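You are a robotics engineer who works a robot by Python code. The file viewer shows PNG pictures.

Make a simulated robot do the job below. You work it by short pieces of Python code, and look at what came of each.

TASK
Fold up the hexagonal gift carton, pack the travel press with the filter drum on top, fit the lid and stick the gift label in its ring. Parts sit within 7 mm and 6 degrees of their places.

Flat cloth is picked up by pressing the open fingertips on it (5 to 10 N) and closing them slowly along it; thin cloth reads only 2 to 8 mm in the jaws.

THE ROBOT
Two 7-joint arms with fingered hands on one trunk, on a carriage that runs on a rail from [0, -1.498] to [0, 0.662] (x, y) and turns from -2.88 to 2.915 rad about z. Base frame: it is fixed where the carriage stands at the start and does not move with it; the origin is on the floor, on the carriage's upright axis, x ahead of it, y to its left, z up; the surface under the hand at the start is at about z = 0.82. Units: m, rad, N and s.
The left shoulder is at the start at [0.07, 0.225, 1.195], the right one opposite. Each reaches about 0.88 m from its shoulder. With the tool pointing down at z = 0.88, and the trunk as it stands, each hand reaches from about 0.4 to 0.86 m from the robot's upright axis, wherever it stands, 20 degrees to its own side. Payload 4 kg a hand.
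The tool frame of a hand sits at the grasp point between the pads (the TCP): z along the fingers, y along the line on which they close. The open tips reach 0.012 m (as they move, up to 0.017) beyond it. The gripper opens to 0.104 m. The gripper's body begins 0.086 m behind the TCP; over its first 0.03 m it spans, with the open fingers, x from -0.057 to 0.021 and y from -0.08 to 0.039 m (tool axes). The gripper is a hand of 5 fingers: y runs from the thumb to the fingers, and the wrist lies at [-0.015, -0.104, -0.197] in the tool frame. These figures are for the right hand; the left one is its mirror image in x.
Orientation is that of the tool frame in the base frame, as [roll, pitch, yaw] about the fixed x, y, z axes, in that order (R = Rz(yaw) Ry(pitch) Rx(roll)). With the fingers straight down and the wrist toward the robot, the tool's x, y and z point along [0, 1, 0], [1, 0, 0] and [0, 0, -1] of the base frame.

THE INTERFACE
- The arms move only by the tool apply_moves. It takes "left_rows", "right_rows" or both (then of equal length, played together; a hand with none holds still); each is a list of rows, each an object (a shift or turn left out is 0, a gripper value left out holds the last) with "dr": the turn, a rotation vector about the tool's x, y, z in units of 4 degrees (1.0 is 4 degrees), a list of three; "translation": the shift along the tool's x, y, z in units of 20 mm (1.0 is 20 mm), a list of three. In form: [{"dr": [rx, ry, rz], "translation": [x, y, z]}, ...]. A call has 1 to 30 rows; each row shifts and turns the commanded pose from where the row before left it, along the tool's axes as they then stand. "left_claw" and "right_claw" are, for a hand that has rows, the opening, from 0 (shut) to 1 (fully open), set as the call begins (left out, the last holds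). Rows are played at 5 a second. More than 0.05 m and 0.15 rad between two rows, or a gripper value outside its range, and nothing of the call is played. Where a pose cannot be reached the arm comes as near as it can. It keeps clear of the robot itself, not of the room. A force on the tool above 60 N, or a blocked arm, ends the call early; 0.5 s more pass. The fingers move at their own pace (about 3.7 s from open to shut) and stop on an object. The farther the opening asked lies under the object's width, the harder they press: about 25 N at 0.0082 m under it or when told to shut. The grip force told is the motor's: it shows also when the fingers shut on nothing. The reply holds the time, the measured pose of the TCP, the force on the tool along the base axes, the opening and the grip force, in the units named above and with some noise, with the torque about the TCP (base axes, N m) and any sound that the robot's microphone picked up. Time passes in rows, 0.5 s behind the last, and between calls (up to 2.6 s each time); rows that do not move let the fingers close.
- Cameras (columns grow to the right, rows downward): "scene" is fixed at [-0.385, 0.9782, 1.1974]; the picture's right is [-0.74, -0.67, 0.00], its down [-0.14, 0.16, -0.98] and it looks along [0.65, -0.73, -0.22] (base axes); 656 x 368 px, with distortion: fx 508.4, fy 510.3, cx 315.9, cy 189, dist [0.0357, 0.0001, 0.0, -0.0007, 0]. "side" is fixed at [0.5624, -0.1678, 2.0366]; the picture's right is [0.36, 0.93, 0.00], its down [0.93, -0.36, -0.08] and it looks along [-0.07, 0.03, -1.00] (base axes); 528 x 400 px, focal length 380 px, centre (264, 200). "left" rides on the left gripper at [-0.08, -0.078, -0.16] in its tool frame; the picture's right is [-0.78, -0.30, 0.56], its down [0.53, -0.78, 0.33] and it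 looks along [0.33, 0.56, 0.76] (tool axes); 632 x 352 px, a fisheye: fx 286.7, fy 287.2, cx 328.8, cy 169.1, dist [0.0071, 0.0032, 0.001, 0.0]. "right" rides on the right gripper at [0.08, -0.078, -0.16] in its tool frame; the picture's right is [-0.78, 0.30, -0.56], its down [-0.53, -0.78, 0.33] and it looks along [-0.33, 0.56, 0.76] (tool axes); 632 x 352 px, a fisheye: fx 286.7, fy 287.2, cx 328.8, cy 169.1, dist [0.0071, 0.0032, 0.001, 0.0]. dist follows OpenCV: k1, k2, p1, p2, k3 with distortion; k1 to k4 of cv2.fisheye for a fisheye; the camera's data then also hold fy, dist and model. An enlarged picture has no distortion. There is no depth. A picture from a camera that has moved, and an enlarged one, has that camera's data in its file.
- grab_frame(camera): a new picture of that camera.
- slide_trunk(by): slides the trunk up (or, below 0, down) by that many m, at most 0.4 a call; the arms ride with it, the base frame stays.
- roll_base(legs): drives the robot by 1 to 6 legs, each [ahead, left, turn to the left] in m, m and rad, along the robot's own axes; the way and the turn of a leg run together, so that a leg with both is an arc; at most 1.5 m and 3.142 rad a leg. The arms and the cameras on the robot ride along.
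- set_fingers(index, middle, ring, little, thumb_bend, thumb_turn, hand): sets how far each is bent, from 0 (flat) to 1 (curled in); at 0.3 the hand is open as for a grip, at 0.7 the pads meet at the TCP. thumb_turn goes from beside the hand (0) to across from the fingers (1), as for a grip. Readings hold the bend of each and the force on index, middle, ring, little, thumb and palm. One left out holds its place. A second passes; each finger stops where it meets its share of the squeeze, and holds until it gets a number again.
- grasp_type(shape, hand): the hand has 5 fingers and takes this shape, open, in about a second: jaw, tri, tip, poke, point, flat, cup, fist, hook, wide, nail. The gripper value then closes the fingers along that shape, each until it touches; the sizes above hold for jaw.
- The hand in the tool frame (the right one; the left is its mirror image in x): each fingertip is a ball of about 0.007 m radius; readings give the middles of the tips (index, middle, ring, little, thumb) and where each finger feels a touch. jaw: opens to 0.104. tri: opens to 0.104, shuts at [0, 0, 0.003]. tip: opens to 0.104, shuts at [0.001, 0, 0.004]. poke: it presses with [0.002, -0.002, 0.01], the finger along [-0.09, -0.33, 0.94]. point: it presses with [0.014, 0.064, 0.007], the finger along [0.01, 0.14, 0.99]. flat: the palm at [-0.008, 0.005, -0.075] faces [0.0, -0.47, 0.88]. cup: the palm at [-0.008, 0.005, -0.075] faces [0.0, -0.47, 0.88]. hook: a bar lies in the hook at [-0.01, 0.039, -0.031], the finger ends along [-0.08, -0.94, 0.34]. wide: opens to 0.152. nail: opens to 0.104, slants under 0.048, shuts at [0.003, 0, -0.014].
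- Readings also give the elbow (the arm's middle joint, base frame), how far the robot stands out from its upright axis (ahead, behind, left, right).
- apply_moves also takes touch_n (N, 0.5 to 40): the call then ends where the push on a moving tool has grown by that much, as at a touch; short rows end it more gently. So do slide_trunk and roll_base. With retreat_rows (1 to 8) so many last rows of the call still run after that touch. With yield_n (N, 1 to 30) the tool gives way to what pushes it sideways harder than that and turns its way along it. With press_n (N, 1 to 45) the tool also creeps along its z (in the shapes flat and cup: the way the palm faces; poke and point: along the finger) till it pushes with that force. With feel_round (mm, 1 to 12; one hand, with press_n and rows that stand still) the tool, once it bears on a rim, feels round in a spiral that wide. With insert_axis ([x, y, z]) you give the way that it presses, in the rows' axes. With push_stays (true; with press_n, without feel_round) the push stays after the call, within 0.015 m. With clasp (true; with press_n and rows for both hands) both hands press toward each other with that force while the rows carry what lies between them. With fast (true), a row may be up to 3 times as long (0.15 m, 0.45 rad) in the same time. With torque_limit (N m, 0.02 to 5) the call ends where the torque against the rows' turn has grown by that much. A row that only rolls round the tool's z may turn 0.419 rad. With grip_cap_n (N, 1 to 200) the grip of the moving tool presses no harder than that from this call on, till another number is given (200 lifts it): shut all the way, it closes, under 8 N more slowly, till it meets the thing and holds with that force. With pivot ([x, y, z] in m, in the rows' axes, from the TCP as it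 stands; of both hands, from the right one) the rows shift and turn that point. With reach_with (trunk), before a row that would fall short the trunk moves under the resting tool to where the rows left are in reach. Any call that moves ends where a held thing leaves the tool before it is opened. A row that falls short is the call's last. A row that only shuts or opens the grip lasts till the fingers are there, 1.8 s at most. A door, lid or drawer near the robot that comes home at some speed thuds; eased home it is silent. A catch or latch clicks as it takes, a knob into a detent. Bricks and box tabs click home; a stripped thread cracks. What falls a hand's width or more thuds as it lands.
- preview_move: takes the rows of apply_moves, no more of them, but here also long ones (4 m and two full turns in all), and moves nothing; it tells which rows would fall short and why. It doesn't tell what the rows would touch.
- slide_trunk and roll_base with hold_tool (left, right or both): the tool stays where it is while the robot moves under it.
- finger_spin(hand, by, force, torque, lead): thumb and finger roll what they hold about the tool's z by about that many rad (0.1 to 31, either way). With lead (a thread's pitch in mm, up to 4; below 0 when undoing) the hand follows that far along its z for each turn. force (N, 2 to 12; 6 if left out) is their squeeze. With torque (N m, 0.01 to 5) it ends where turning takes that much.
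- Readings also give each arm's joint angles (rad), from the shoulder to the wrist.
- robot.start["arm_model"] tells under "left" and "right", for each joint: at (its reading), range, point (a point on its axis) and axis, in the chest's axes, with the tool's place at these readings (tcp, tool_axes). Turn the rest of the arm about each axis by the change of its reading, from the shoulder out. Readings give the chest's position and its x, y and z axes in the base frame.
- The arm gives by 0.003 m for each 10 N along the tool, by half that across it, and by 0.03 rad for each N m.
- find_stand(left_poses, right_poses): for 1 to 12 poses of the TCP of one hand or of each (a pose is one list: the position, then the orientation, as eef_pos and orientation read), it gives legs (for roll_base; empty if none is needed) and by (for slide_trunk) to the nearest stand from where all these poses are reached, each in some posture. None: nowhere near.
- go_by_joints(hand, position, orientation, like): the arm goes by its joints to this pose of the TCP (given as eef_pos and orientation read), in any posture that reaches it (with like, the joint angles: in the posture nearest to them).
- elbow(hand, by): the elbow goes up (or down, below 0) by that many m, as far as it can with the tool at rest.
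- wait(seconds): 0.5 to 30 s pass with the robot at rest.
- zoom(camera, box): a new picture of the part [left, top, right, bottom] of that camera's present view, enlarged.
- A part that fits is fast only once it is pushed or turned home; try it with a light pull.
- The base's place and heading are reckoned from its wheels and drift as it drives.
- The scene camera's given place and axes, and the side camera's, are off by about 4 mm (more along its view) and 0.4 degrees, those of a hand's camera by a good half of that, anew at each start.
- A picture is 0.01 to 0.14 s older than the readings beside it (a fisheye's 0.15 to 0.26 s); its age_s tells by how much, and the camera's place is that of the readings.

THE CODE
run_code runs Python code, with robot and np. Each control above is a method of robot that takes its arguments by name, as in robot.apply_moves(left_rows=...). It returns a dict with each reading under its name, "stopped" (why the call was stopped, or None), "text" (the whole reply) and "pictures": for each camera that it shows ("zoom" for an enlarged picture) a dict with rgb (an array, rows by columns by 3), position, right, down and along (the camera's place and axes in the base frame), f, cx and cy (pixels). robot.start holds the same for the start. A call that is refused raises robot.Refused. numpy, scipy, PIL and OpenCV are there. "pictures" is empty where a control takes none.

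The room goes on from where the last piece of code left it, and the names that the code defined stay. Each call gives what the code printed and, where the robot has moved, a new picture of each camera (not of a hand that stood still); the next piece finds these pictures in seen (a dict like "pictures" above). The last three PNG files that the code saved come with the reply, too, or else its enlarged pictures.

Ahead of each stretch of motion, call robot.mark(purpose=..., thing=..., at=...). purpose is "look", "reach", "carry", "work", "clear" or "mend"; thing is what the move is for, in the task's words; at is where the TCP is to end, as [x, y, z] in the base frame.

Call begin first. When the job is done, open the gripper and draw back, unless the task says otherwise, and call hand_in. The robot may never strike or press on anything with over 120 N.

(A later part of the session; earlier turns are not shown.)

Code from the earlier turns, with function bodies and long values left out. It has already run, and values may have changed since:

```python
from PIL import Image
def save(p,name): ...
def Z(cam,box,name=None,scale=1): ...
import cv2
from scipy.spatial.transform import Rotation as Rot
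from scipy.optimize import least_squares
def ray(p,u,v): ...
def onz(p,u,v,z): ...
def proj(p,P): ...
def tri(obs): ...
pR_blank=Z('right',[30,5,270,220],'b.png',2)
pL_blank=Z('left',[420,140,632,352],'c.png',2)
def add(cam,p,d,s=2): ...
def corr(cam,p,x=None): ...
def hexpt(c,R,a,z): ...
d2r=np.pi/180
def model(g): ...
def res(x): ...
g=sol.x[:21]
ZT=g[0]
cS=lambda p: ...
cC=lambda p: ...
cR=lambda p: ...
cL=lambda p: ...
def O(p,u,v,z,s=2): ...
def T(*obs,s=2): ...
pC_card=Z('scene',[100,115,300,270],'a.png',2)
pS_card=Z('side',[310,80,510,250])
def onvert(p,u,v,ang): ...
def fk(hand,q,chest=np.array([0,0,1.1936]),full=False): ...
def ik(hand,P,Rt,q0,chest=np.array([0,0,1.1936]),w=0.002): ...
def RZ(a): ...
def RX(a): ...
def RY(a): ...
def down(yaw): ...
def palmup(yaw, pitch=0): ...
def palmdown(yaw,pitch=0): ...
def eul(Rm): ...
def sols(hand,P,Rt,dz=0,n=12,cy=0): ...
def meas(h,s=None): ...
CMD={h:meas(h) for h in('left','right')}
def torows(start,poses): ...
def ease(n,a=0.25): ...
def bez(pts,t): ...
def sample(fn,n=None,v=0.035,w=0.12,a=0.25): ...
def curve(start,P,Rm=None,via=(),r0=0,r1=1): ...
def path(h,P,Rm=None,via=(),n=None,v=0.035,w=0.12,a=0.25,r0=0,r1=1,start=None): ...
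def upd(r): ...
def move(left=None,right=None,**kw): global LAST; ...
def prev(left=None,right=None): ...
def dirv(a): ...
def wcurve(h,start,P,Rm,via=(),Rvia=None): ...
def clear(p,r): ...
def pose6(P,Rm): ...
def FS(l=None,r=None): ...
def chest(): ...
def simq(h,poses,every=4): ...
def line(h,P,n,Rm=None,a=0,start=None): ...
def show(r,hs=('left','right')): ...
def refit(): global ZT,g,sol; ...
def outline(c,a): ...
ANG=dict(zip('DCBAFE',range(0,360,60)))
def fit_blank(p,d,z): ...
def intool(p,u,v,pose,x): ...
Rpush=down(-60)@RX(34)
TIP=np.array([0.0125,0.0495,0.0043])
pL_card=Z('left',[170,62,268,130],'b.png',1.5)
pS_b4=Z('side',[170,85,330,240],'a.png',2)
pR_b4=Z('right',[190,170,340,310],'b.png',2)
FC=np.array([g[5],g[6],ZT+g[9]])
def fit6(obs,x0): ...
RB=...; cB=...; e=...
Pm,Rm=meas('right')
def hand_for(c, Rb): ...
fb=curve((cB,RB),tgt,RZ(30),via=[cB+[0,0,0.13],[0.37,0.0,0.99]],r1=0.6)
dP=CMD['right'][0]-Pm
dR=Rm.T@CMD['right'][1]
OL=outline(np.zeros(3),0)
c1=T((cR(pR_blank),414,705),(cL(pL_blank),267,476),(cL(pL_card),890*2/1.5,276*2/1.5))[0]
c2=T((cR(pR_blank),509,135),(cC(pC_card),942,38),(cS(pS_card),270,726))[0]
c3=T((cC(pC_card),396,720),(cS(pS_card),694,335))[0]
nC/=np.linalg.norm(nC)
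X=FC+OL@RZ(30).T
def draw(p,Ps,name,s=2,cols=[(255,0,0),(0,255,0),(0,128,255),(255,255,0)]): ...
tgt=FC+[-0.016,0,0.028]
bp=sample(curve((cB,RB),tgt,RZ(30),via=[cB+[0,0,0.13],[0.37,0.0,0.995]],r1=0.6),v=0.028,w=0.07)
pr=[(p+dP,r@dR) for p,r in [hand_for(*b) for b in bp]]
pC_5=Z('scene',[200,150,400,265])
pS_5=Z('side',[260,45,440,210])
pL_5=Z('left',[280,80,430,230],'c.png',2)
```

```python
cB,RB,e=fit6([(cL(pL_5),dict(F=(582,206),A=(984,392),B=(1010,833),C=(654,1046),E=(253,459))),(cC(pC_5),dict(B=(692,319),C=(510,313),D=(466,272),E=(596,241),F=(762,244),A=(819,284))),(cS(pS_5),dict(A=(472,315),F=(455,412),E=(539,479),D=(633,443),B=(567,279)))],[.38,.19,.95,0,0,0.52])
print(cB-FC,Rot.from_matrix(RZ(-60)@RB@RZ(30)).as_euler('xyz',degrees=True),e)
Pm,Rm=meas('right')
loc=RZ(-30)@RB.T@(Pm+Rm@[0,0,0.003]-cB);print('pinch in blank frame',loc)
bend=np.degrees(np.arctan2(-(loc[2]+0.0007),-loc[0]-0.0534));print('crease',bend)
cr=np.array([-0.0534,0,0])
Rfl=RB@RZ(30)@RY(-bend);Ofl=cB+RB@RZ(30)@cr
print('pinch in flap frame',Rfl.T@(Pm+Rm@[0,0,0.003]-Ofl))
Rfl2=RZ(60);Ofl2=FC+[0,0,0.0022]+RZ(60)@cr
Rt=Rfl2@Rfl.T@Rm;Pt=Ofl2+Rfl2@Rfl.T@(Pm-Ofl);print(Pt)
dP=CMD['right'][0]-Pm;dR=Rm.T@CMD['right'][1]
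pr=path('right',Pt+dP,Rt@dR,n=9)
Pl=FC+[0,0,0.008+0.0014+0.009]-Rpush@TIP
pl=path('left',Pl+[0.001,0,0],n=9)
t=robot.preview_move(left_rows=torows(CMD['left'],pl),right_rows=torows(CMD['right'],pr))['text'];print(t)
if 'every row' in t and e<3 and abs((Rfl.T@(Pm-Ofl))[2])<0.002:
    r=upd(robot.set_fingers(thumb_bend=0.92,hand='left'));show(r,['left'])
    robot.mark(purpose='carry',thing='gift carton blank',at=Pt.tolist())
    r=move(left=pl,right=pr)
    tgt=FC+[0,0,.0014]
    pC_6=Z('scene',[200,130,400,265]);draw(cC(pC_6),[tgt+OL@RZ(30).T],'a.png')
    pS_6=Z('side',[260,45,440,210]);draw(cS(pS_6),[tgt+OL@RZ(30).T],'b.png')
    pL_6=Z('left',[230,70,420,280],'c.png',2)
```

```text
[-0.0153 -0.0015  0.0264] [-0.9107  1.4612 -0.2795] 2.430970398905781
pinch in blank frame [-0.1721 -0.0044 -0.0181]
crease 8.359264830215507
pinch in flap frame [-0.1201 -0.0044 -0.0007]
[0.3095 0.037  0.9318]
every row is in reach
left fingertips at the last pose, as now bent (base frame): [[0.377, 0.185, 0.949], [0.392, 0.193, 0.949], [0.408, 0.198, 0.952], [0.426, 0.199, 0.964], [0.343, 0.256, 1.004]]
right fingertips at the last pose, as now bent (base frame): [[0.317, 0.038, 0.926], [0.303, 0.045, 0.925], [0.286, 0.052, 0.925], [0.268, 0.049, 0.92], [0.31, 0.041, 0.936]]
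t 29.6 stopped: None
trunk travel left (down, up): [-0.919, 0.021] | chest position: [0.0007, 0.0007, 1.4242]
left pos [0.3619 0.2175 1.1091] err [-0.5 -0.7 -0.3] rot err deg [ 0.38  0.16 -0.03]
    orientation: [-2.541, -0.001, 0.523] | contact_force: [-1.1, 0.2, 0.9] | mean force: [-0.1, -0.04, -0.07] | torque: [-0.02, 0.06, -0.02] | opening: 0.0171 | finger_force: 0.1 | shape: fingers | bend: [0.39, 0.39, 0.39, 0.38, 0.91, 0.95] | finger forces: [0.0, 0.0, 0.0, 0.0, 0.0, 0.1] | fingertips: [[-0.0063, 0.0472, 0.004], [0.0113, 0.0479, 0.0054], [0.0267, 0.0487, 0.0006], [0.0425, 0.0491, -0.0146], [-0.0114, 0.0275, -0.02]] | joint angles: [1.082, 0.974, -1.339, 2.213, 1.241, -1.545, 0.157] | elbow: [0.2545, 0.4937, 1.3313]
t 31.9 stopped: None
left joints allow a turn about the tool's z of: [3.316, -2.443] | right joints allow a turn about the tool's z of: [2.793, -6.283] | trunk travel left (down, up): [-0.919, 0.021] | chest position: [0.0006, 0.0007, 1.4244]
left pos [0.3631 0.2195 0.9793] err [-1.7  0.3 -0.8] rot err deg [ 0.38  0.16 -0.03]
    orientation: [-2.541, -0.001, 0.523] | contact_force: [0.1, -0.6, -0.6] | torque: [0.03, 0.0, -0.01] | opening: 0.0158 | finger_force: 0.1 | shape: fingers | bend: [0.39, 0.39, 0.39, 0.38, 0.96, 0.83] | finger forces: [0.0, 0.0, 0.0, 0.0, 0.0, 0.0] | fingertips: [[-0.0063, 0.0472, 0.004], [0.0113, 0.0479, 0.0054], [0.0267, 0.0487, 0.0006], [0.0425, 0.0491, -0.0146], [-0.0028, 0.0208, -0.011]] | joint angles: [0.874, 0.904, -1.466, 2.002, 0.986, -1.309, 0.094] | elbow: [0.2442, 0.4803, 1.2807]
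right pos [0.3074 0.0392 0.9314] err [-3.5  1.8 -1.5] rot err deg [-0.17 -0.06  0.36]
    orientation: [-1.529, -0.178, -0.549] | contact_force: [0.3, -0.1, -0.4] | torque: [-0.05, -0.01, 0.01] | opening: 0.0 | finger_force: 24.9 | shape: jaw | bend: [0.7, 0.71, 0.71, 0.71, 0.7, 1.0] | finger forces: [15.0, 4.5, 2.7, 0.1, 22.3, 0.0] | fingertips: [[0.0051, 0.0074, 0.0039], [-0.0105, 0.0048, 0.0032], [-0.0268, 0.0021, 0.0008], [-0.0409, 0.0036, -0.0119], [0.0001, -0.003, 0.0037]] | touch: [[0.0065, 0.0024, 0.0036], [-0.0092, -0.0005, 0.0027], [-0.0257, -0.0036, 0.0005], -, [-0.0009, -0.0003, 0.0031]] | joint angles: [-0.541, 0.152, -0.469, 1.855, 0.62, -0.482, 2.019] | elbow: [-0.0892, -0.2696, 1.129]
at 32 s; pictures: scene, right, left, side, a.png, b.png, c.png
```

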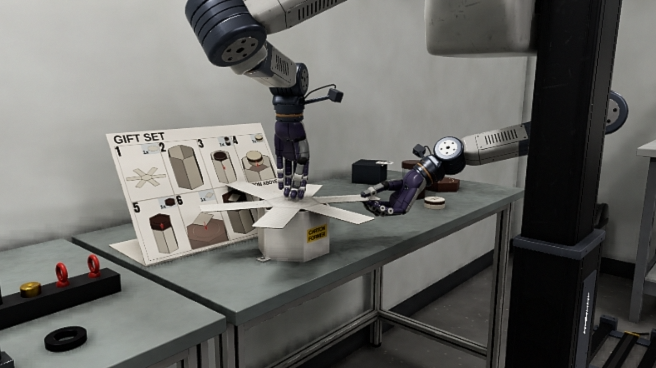

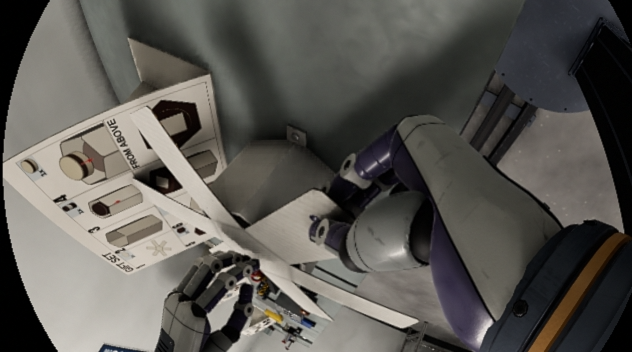

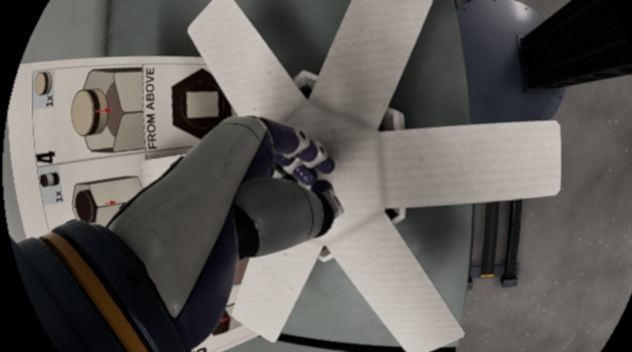

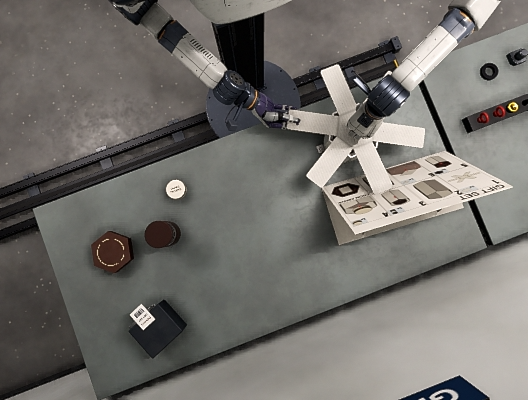

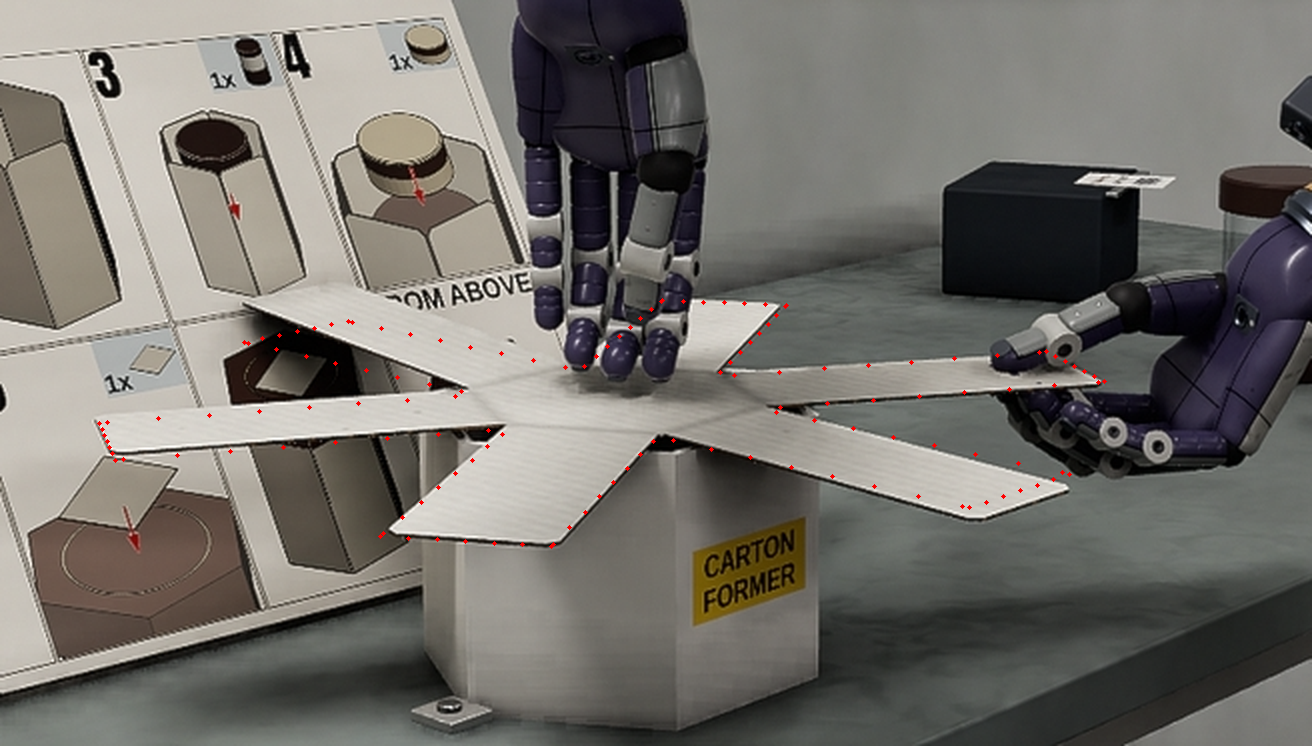

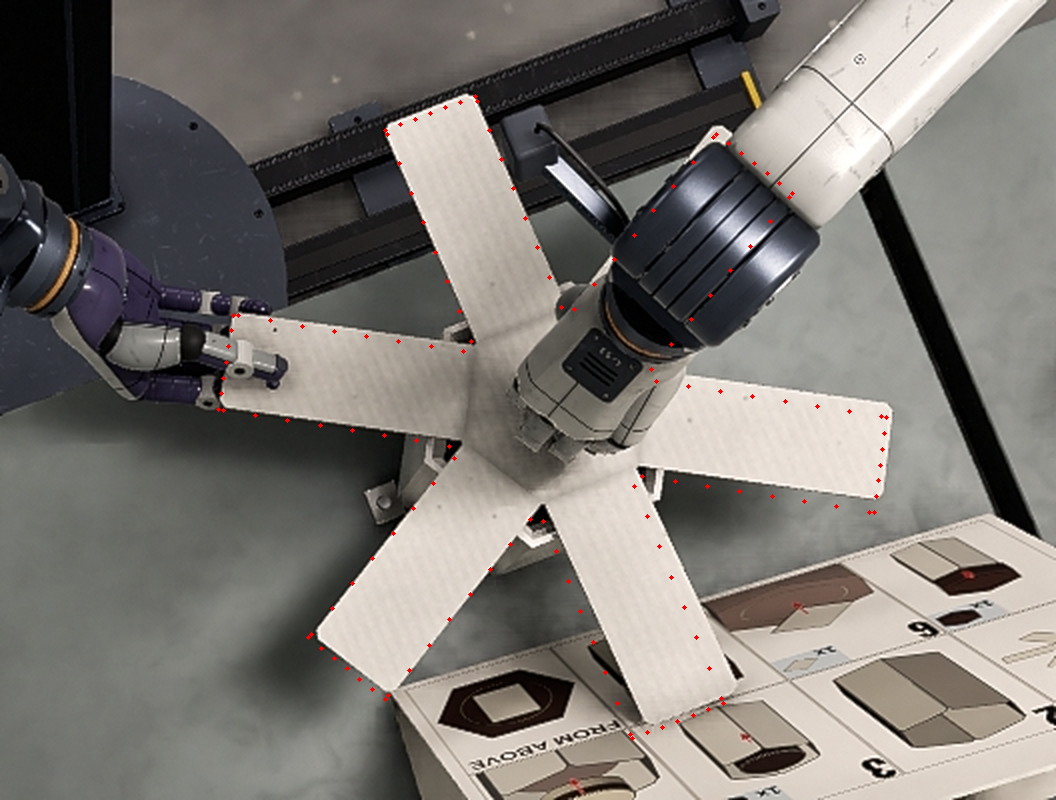

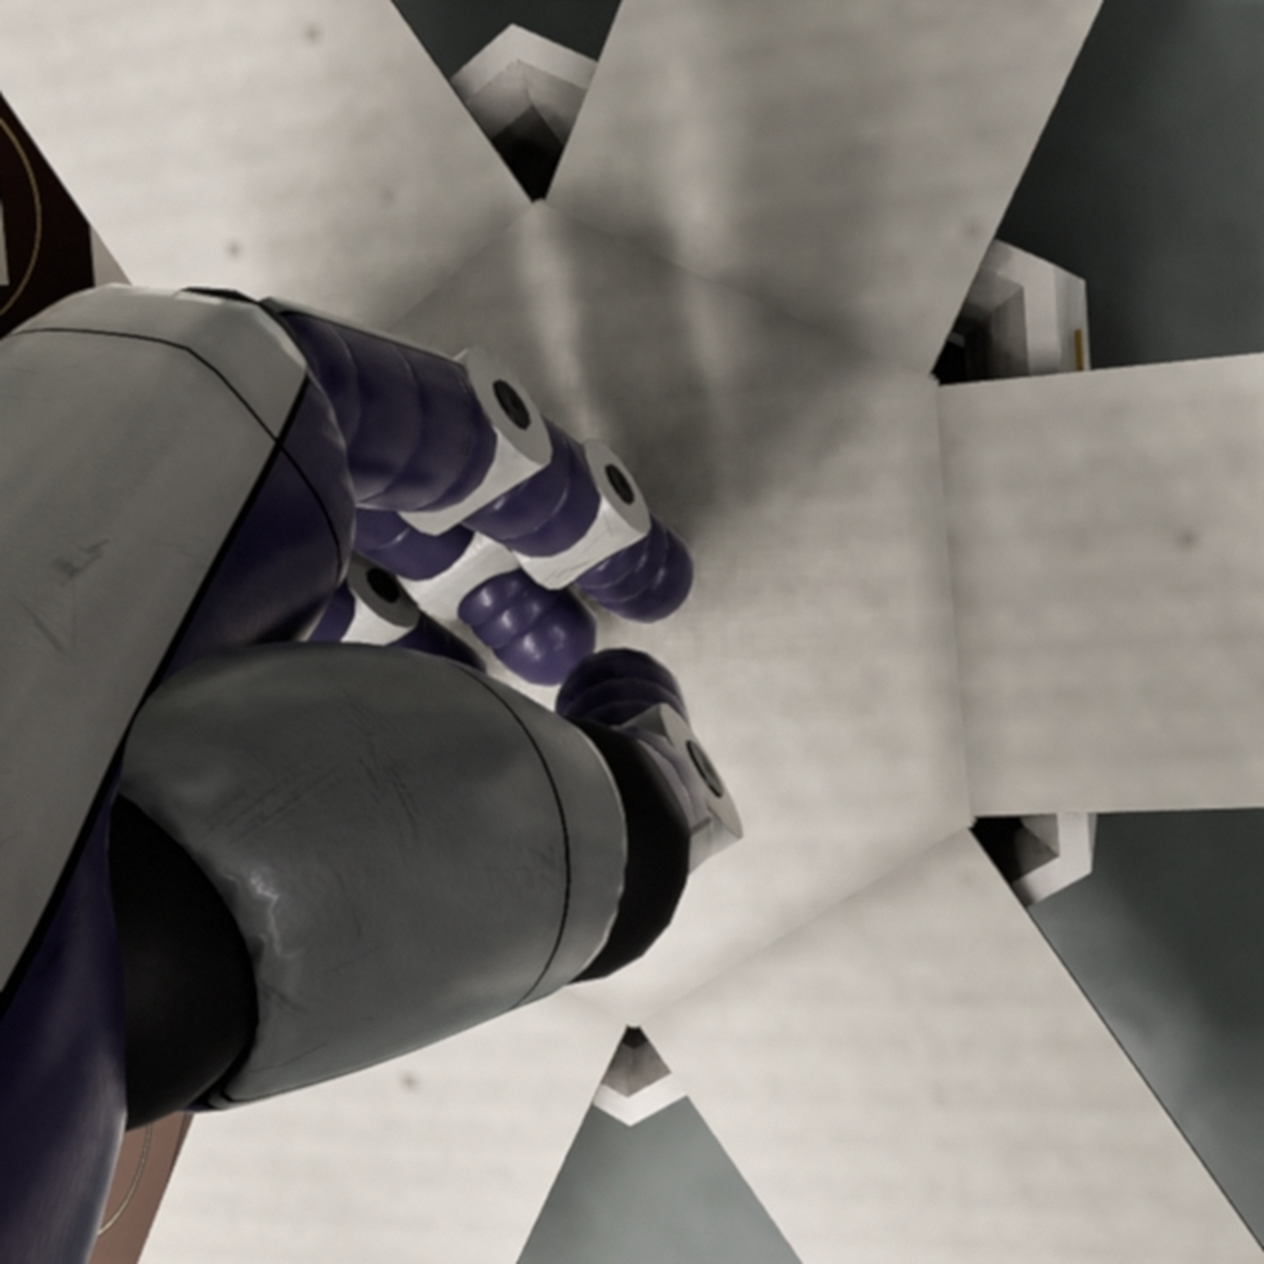

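```python
fcl=0.5*(O(cL(pL_6),513,23,FC[2])+O(cL(pL_6),630,1126,FC[2]));print('former in this picture',fcl-FC)
cB,RB,e=fit6([(cL(pL_6),dict(F=(539,200),A=(936,378),B=(973,822),C=(634,1026))),(cC(pC_6),dict(B=(660,433),C=(502,425),D=(468,389),F=(723,371),A=(770,406))),(cS(pS_6),dict(A=(475,343),F=(461,441),E=(543,504),D=(637,466)))],[.38,.19,.95,0,0,0.52])
print(cB-FC,Rot.from_matrix(RB@RZ(-30)).as_euler('xyz',degrees=True),e)
OFFL=np.array([0.0012,0,0.0006])
Pl=np.array([cB[0],cB[1],FC[2]+0.0014+0.0075])-Rpush@TIP+OFFL
robot.mark(purpose='reach',thing='gift carton floor',at=Pl.tolist())
p1=line('left',Pl+[0,0,0.004],2);p2=line('left',Pl+[0,0,-0.002],6,start=p1[-1])
r=move(left=p1+p2,touch_n=2)
pC_7=Z('scene',[200,130,400,265]);draw(cC(pC_7),[tgt+OL@RZ(30).T],'a.png')
```

```text
former in this picture [ 0.0018 -0.0019  0.    ]
[-0.0027  0.002   0.0046] [-0.2202 -0.9502  0.3926] 1.6697892840761286
t 34.2 stopped: stopped in row 8 (left hand): the force on the tool changed by as much as was asked; the commanded pose now lies on the row's line, as far along as the tool got
left joints allow a turn about the tool's z of: [3.316, -2.443] | trunk travel left (down, up): [-0.919, 0.021] | chest position: [0.0006, 0.0007, 1.4243]
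left pos [0.3613 0.221  0.9694] err [0. 0. 0.] rot err deg [0. 0. 0.]
    orientation: [-2.54, 0.0, 0.525] | contact_force: [0.6, 0.3, 0.6] | torque: [0.0, 0.01, -0.02] | opening: 0.0149 | finger_force: 0.4 | shape: fingers | bend: [0.39, 0.39, 0.39, 0.38, 1.0, 0.84] | finger forces: [0.7, 0.1, 0.1, 0.0, 0.1, 0.1] | fingertips: [[-0.0063, 0.0472, 0.004], [0.0113, 0.0479, 0.0054], [0.0267, 0.0487, 0.0006], [0.0425, 0.0491, -0.0146], [-0.0037, 0.023, -0.012]] | touch: [[-0.0098, 0.0515, 0.0108], -, -, -, -] | joint angles: [0.857, 0.902, -1.471, 1.988, 0.969, -1.288, 0.091] | elbow: [0.2409, 0.4812, 1.278]
at 34 s; pictures: scene, left, side, a.png
```

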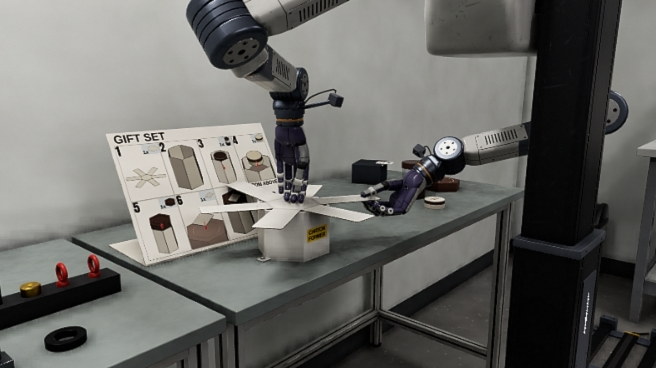

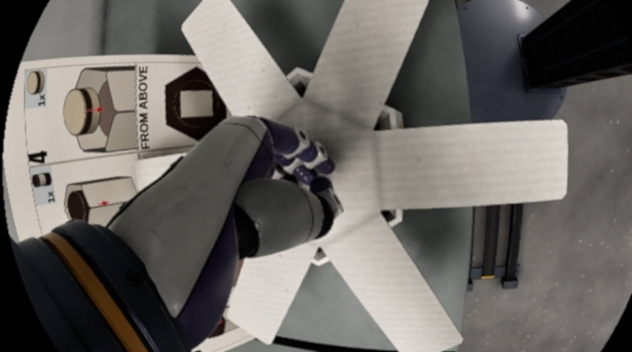

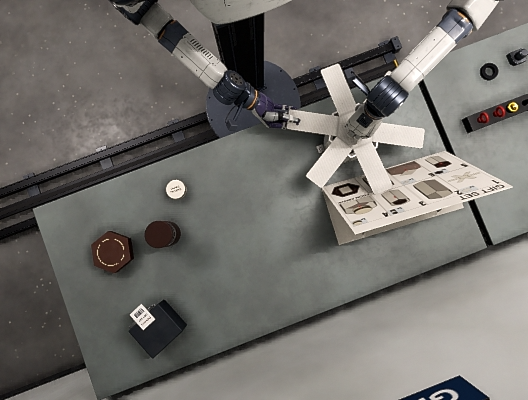

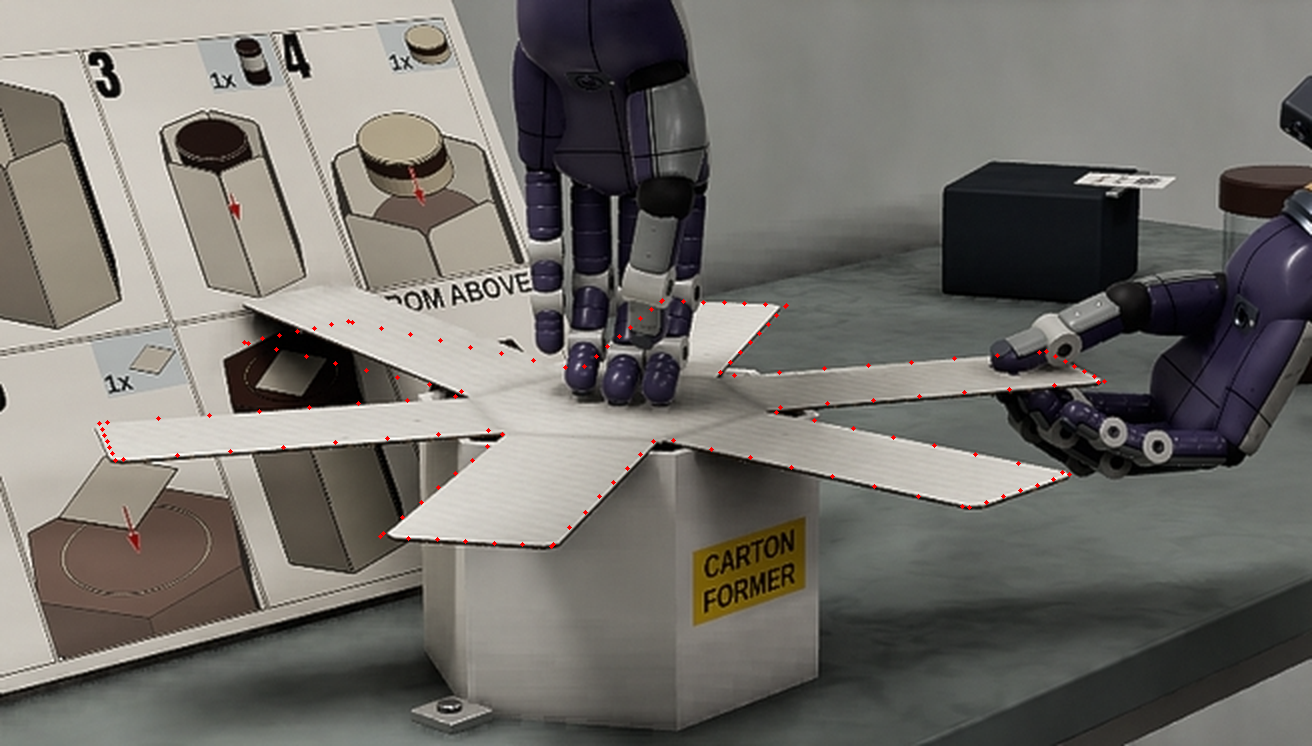

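```python
P0=CMD['right'][0];Pb=P0-0.075*dirv(60)
robot.mark(purpose='clear',thing='gift carton blank',at=Pb.tolist())
r=move(right=[CMD['right']]*2+path('right',Pb,n=6),right_claw=0.35)
pL_8=Z('left',[230,60,420,280],'c.png',2)
pC_8=Z('scene',[200,130,400,265]);draw(cC(pC_8),[tgt+OL@RZ(30).T],'a.png')
```

```text
t 37.3 stopped: None
right joints allow a turn about the tool's z of: [2.793, -6.283] | trunk travel left (down, up): [-0.919, 0.021] | chest position: [0.0006, 0.0007, 1.4244]
right pos [ 0.2711 -0.0266  0.9324] err [-2.3  0.9 -0.5] rot err deg [-0.14 -0.01  0.42]
    orientation: [-1.529, -0.177, -0.548] | contact_force: [0.4, -0.4, 0.7] | torque: [-0.04, -0.01, 0.03] | opening: 0.0367 | finger_force: 0.1 | shape: jaw | bend: [0.56, 0.56, 0.56, 0.56, 0.55, 1.0] | finger forces: [0.1, 0.0, 0.1, 0.0, 0.0, 0.0] | fingertips: [[0.004, 0.0252, 0.004], [-0.0112, 0.0247, 0.0034], [-0.0276, 0.0267, 0.0009], [-0.0419, 0.0277, -0.0122], [0.0005, -0.0262, 0.0029]] | joint angles: [-0.634, 0.38, -0.463, 1.934, 0.81, -0.36, 1.976] | elbow: [-0.1044, -0.3432, 1.1531]
at 37 s; pictures: scene, right, side, c.png, a.png
```

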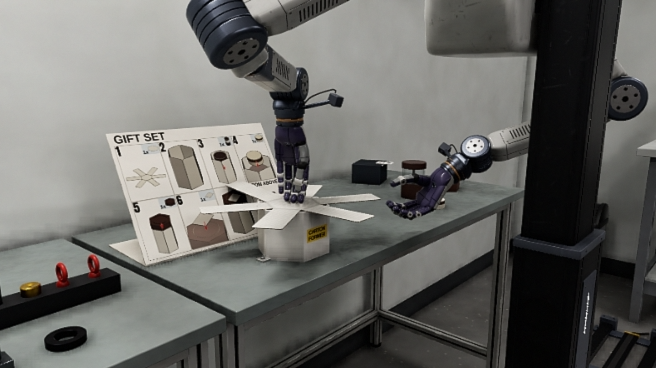

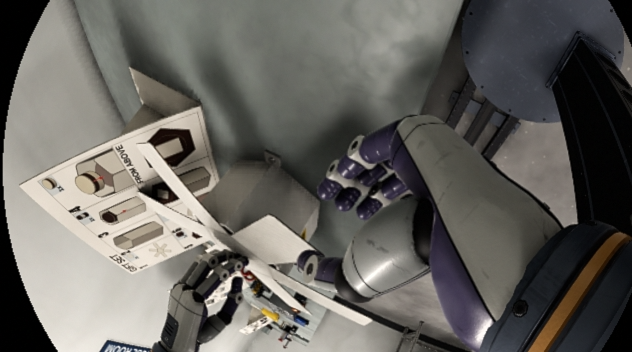

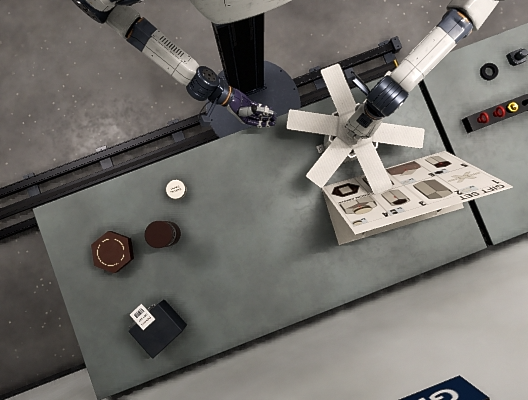

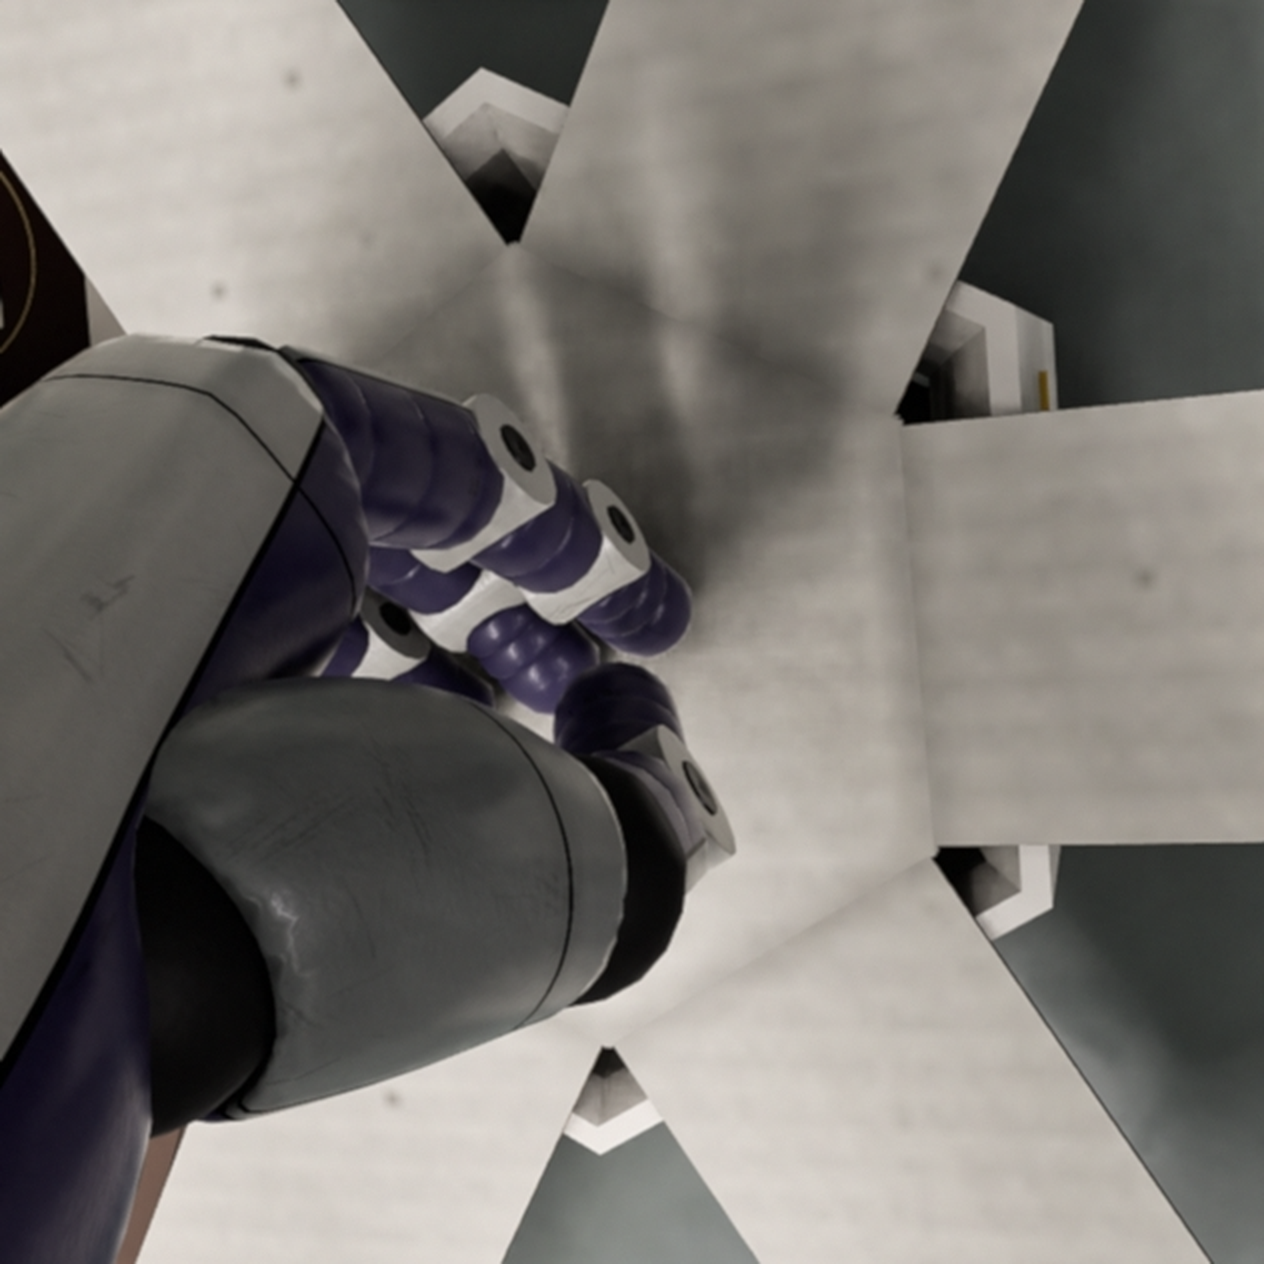

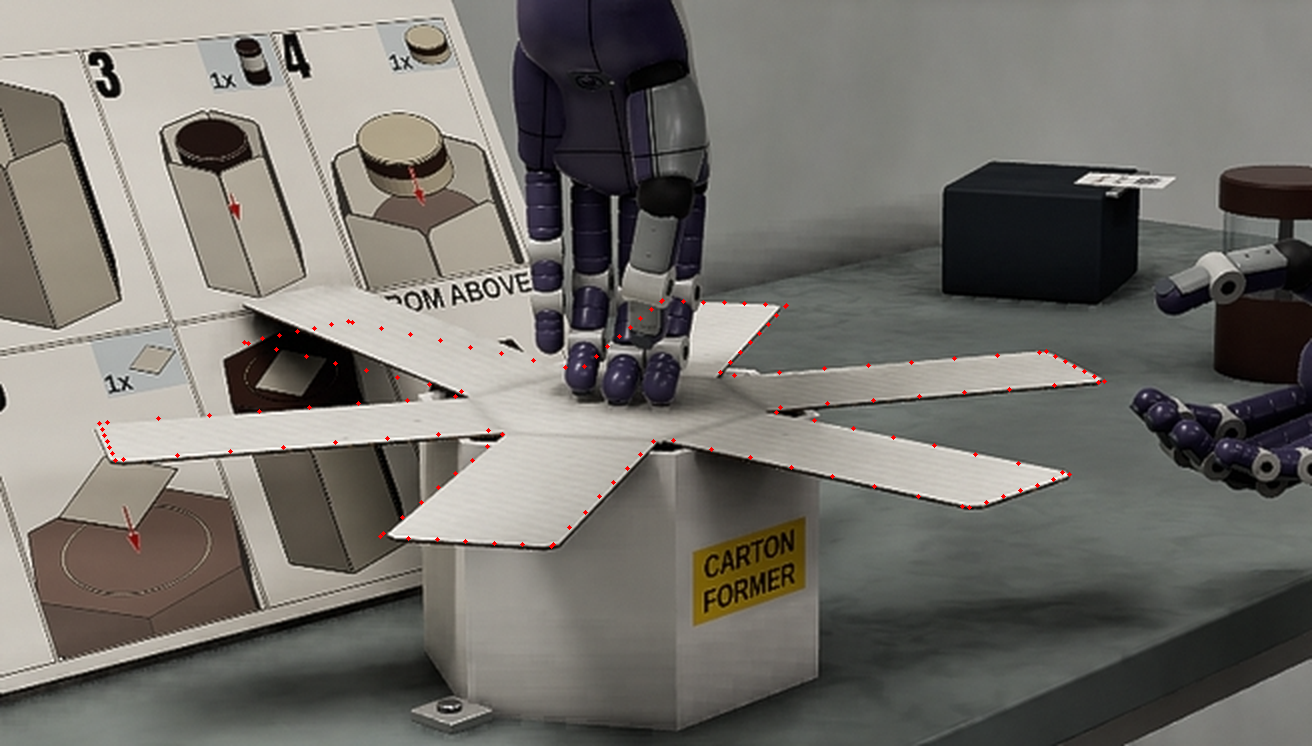

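```python
p=cL(pL_8)
fcl=0.5*(O(p,482,67,FC[2])+O(p,600,1155,FC[2]))
b,e=fit_blank(p,dict(F=(514,243),A=(899,418),B=(936,852),C=(608,1047)),FC[2]+.0014)
off=np.r_[b[:2]-fcl[:2],0];print(fcl-FC,off,b[2],e,'tip',CMD['left'][0]+Rpush@TIP-FC)
P0=CMD['left'][0];Ptop=P0.copy()
robot.mark(purpose='work',thing='gift carton',at=(P0-off+[0,0,-0.11]).tolist())
r=move(left=path('left',P0-off+[0,0,-0.014],via=[P0-off*0.9+[0,0,-0.006]],n=10,a=0),touch_n=25)
pC_9=Z('scene',[200,110,400,265],'a.png',2)
pR_9=Z('right',[130,140,340,345],'b.png',1.5)
```

```text
[ 0.0008 -0.0006  0.    ] [-0.0032  0.003   0.    ] 30.620624035625625 9.582288522277937e-05 tip [-0.0025  0.0018  0.0077]
t 39.8 stopped: None
left joints allow a turn about the tool's z of: [3.142, -1.396] | trunk travel left (down, up): [-0.919, 0.021] | chest position: [-0.0005, -0.0003, 1.4239]
left pos [0.3644 0.2175 0.9584] err [-0.1 -0.5  3. ] rot err deg [-0.42 -0.31  0.06]
    orientation: [-2.549, -0.001, 0.526] | contact_force: [1.1, 0.5, 7.7] | torque: [-0.22, -0.07, -0.03] | opening: 0.012 | finger_force: 3.7 | shape: fingers | bend: [0.42, 0.41, 0.39, 0.38, 1.0, 0.84] | finger forces: [3.9, 4.0, 0.1, 0.0, 0.1, 0.0] | fingertips: [[-0.0062, 0.0427, 0.0037], [0.0109, 0.0458, 0.0038], [0.0267, 0.0487, 0.0006], [0.0425, 0.0491, -0.0146], [-0.0037, 0.023, -0.012]] | touch: [[-0.0078, 0.0468, 0.0112], [0.0116, 0.0469, 0.011], -, -, -] | joint angles: [0.841, 0.883, -1.475, 1.951, 0.951, -1.262, 0.08] | elbow: [0.2445, 0.4749, 1.2676]
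at 40 s; pictures: scene, left, side, a.png, b.png
```

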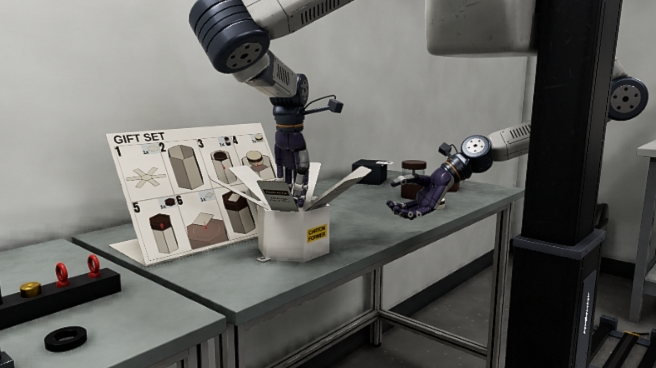

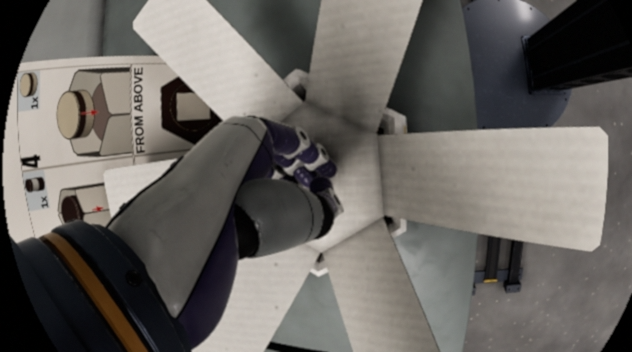

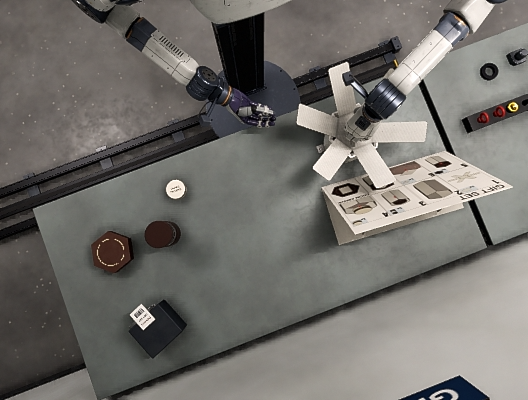

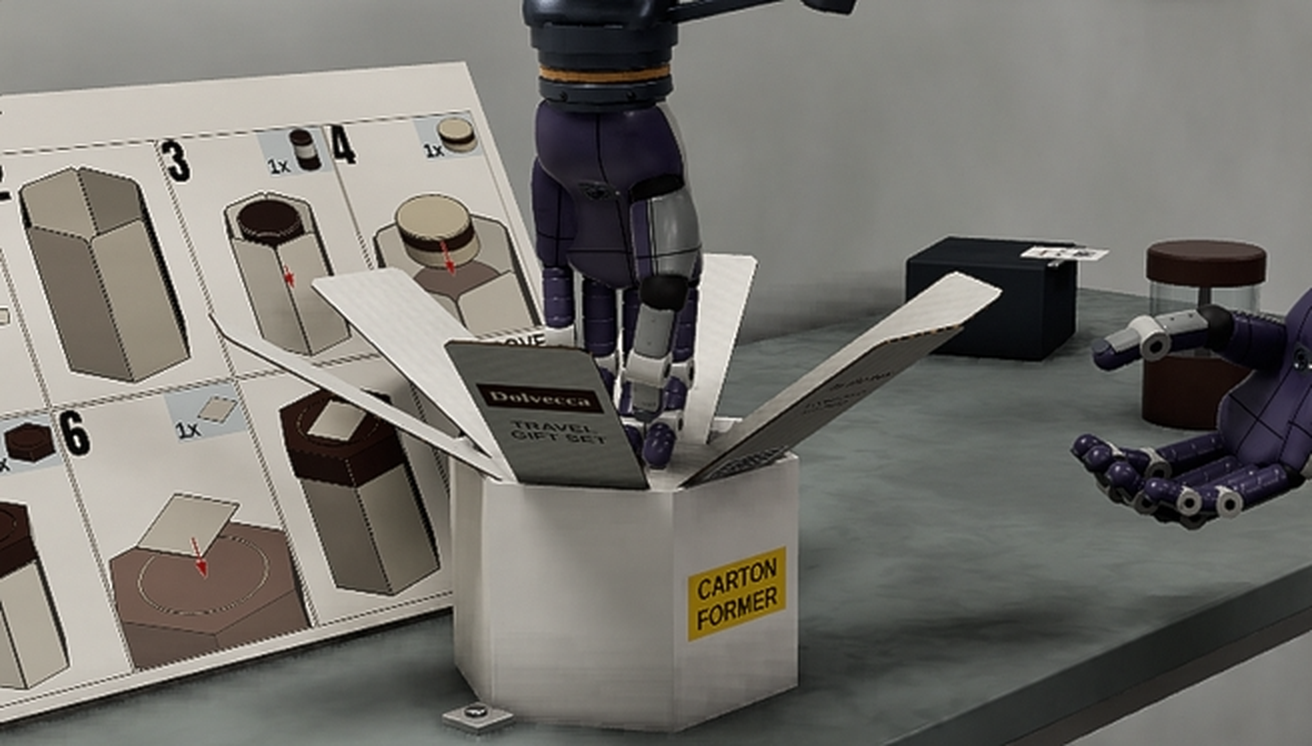

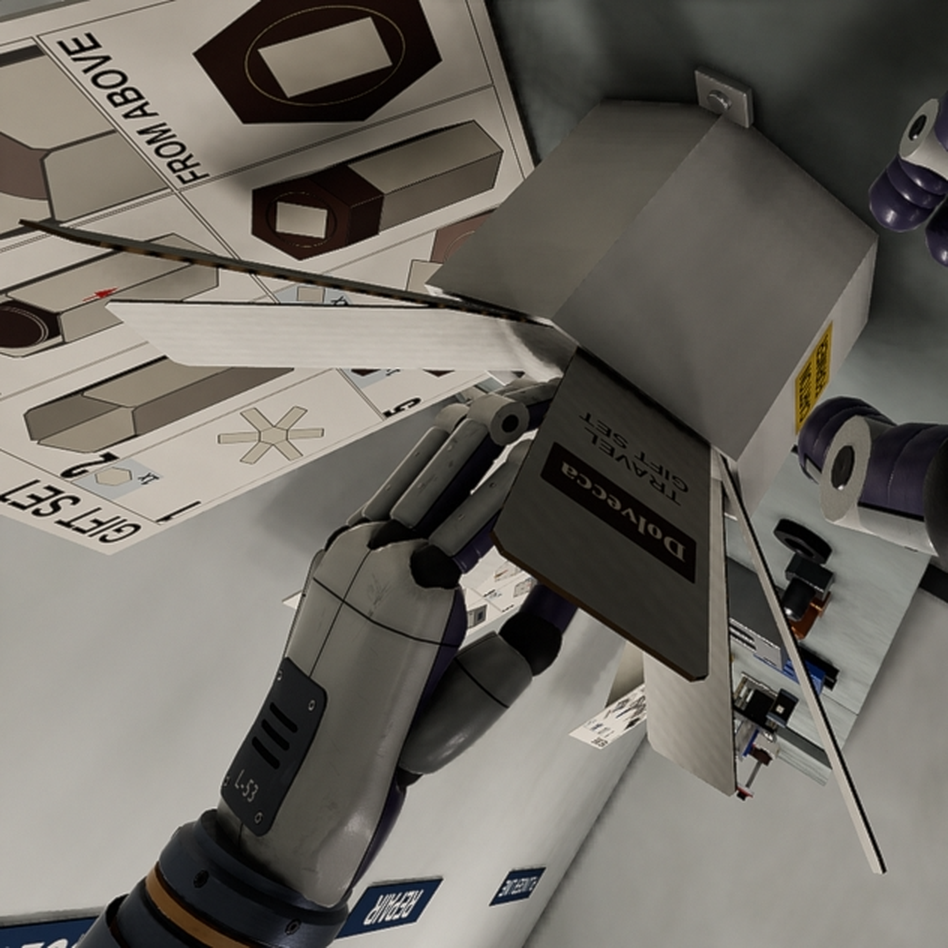

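```python
P0=CMD['left'][0]
r=move(left=line('left',P0+[0,0,-0.04],10),touch_n=12)
pC_9=Z('scene',[220,100,380,265],'a.png',2)
pL_9=Z('left',[200,60,460,300],'b.png',1.5)
pS_9=Z('side',[315,85,405,170],'c.png',1.5)
```

```text
t 42.4 stopped: None
left joints allow a turn about the tool's z of: [3.142, -1.571] | trunk travel left (down, up): [-0.919, 0.021] | chest position: [-0.001, -0.0004, 1.4238]
left pos [0.366  0.2183 0.9164] err [1.5 0.3 1. ] rot err deg [-0.05 -0.03 -0.11]
    orientation: [-2.541, 0.0, 0.523] | contact_force: [0.0, -0.6, 1.8] | torque: [-0.07, -0.05, -0.02] | opening: 0.0154 | finger_force: 1.0 | shape: fingers | bend: [0.39, 0.39, 0.39, 0.38, 1.0, 0.84] | finger forces: [1.1, 0.3, 0.1, 0.2, 0.1, 0.0] | fingertips: [[-0.0055, 0.0473, 0.0037], [0.0114, 0.0463, 0.0037], [0.0267, 0.048, -0.0006], [0.0425, 0.0491, -0.0146], [-0.0037, 0.023, -0.012]] | touch: [[-0.0018, 0.052, 0.011], -, -, -, -] | joint angles: [0.785, 0.834, -1.499, 1.845, 0.902, -1.194, 0.059] | elbow: [0.242, 0.4642, 1.2519]
at 42 s; pictures: scene, left, side, a.png, b.png, c.png
```

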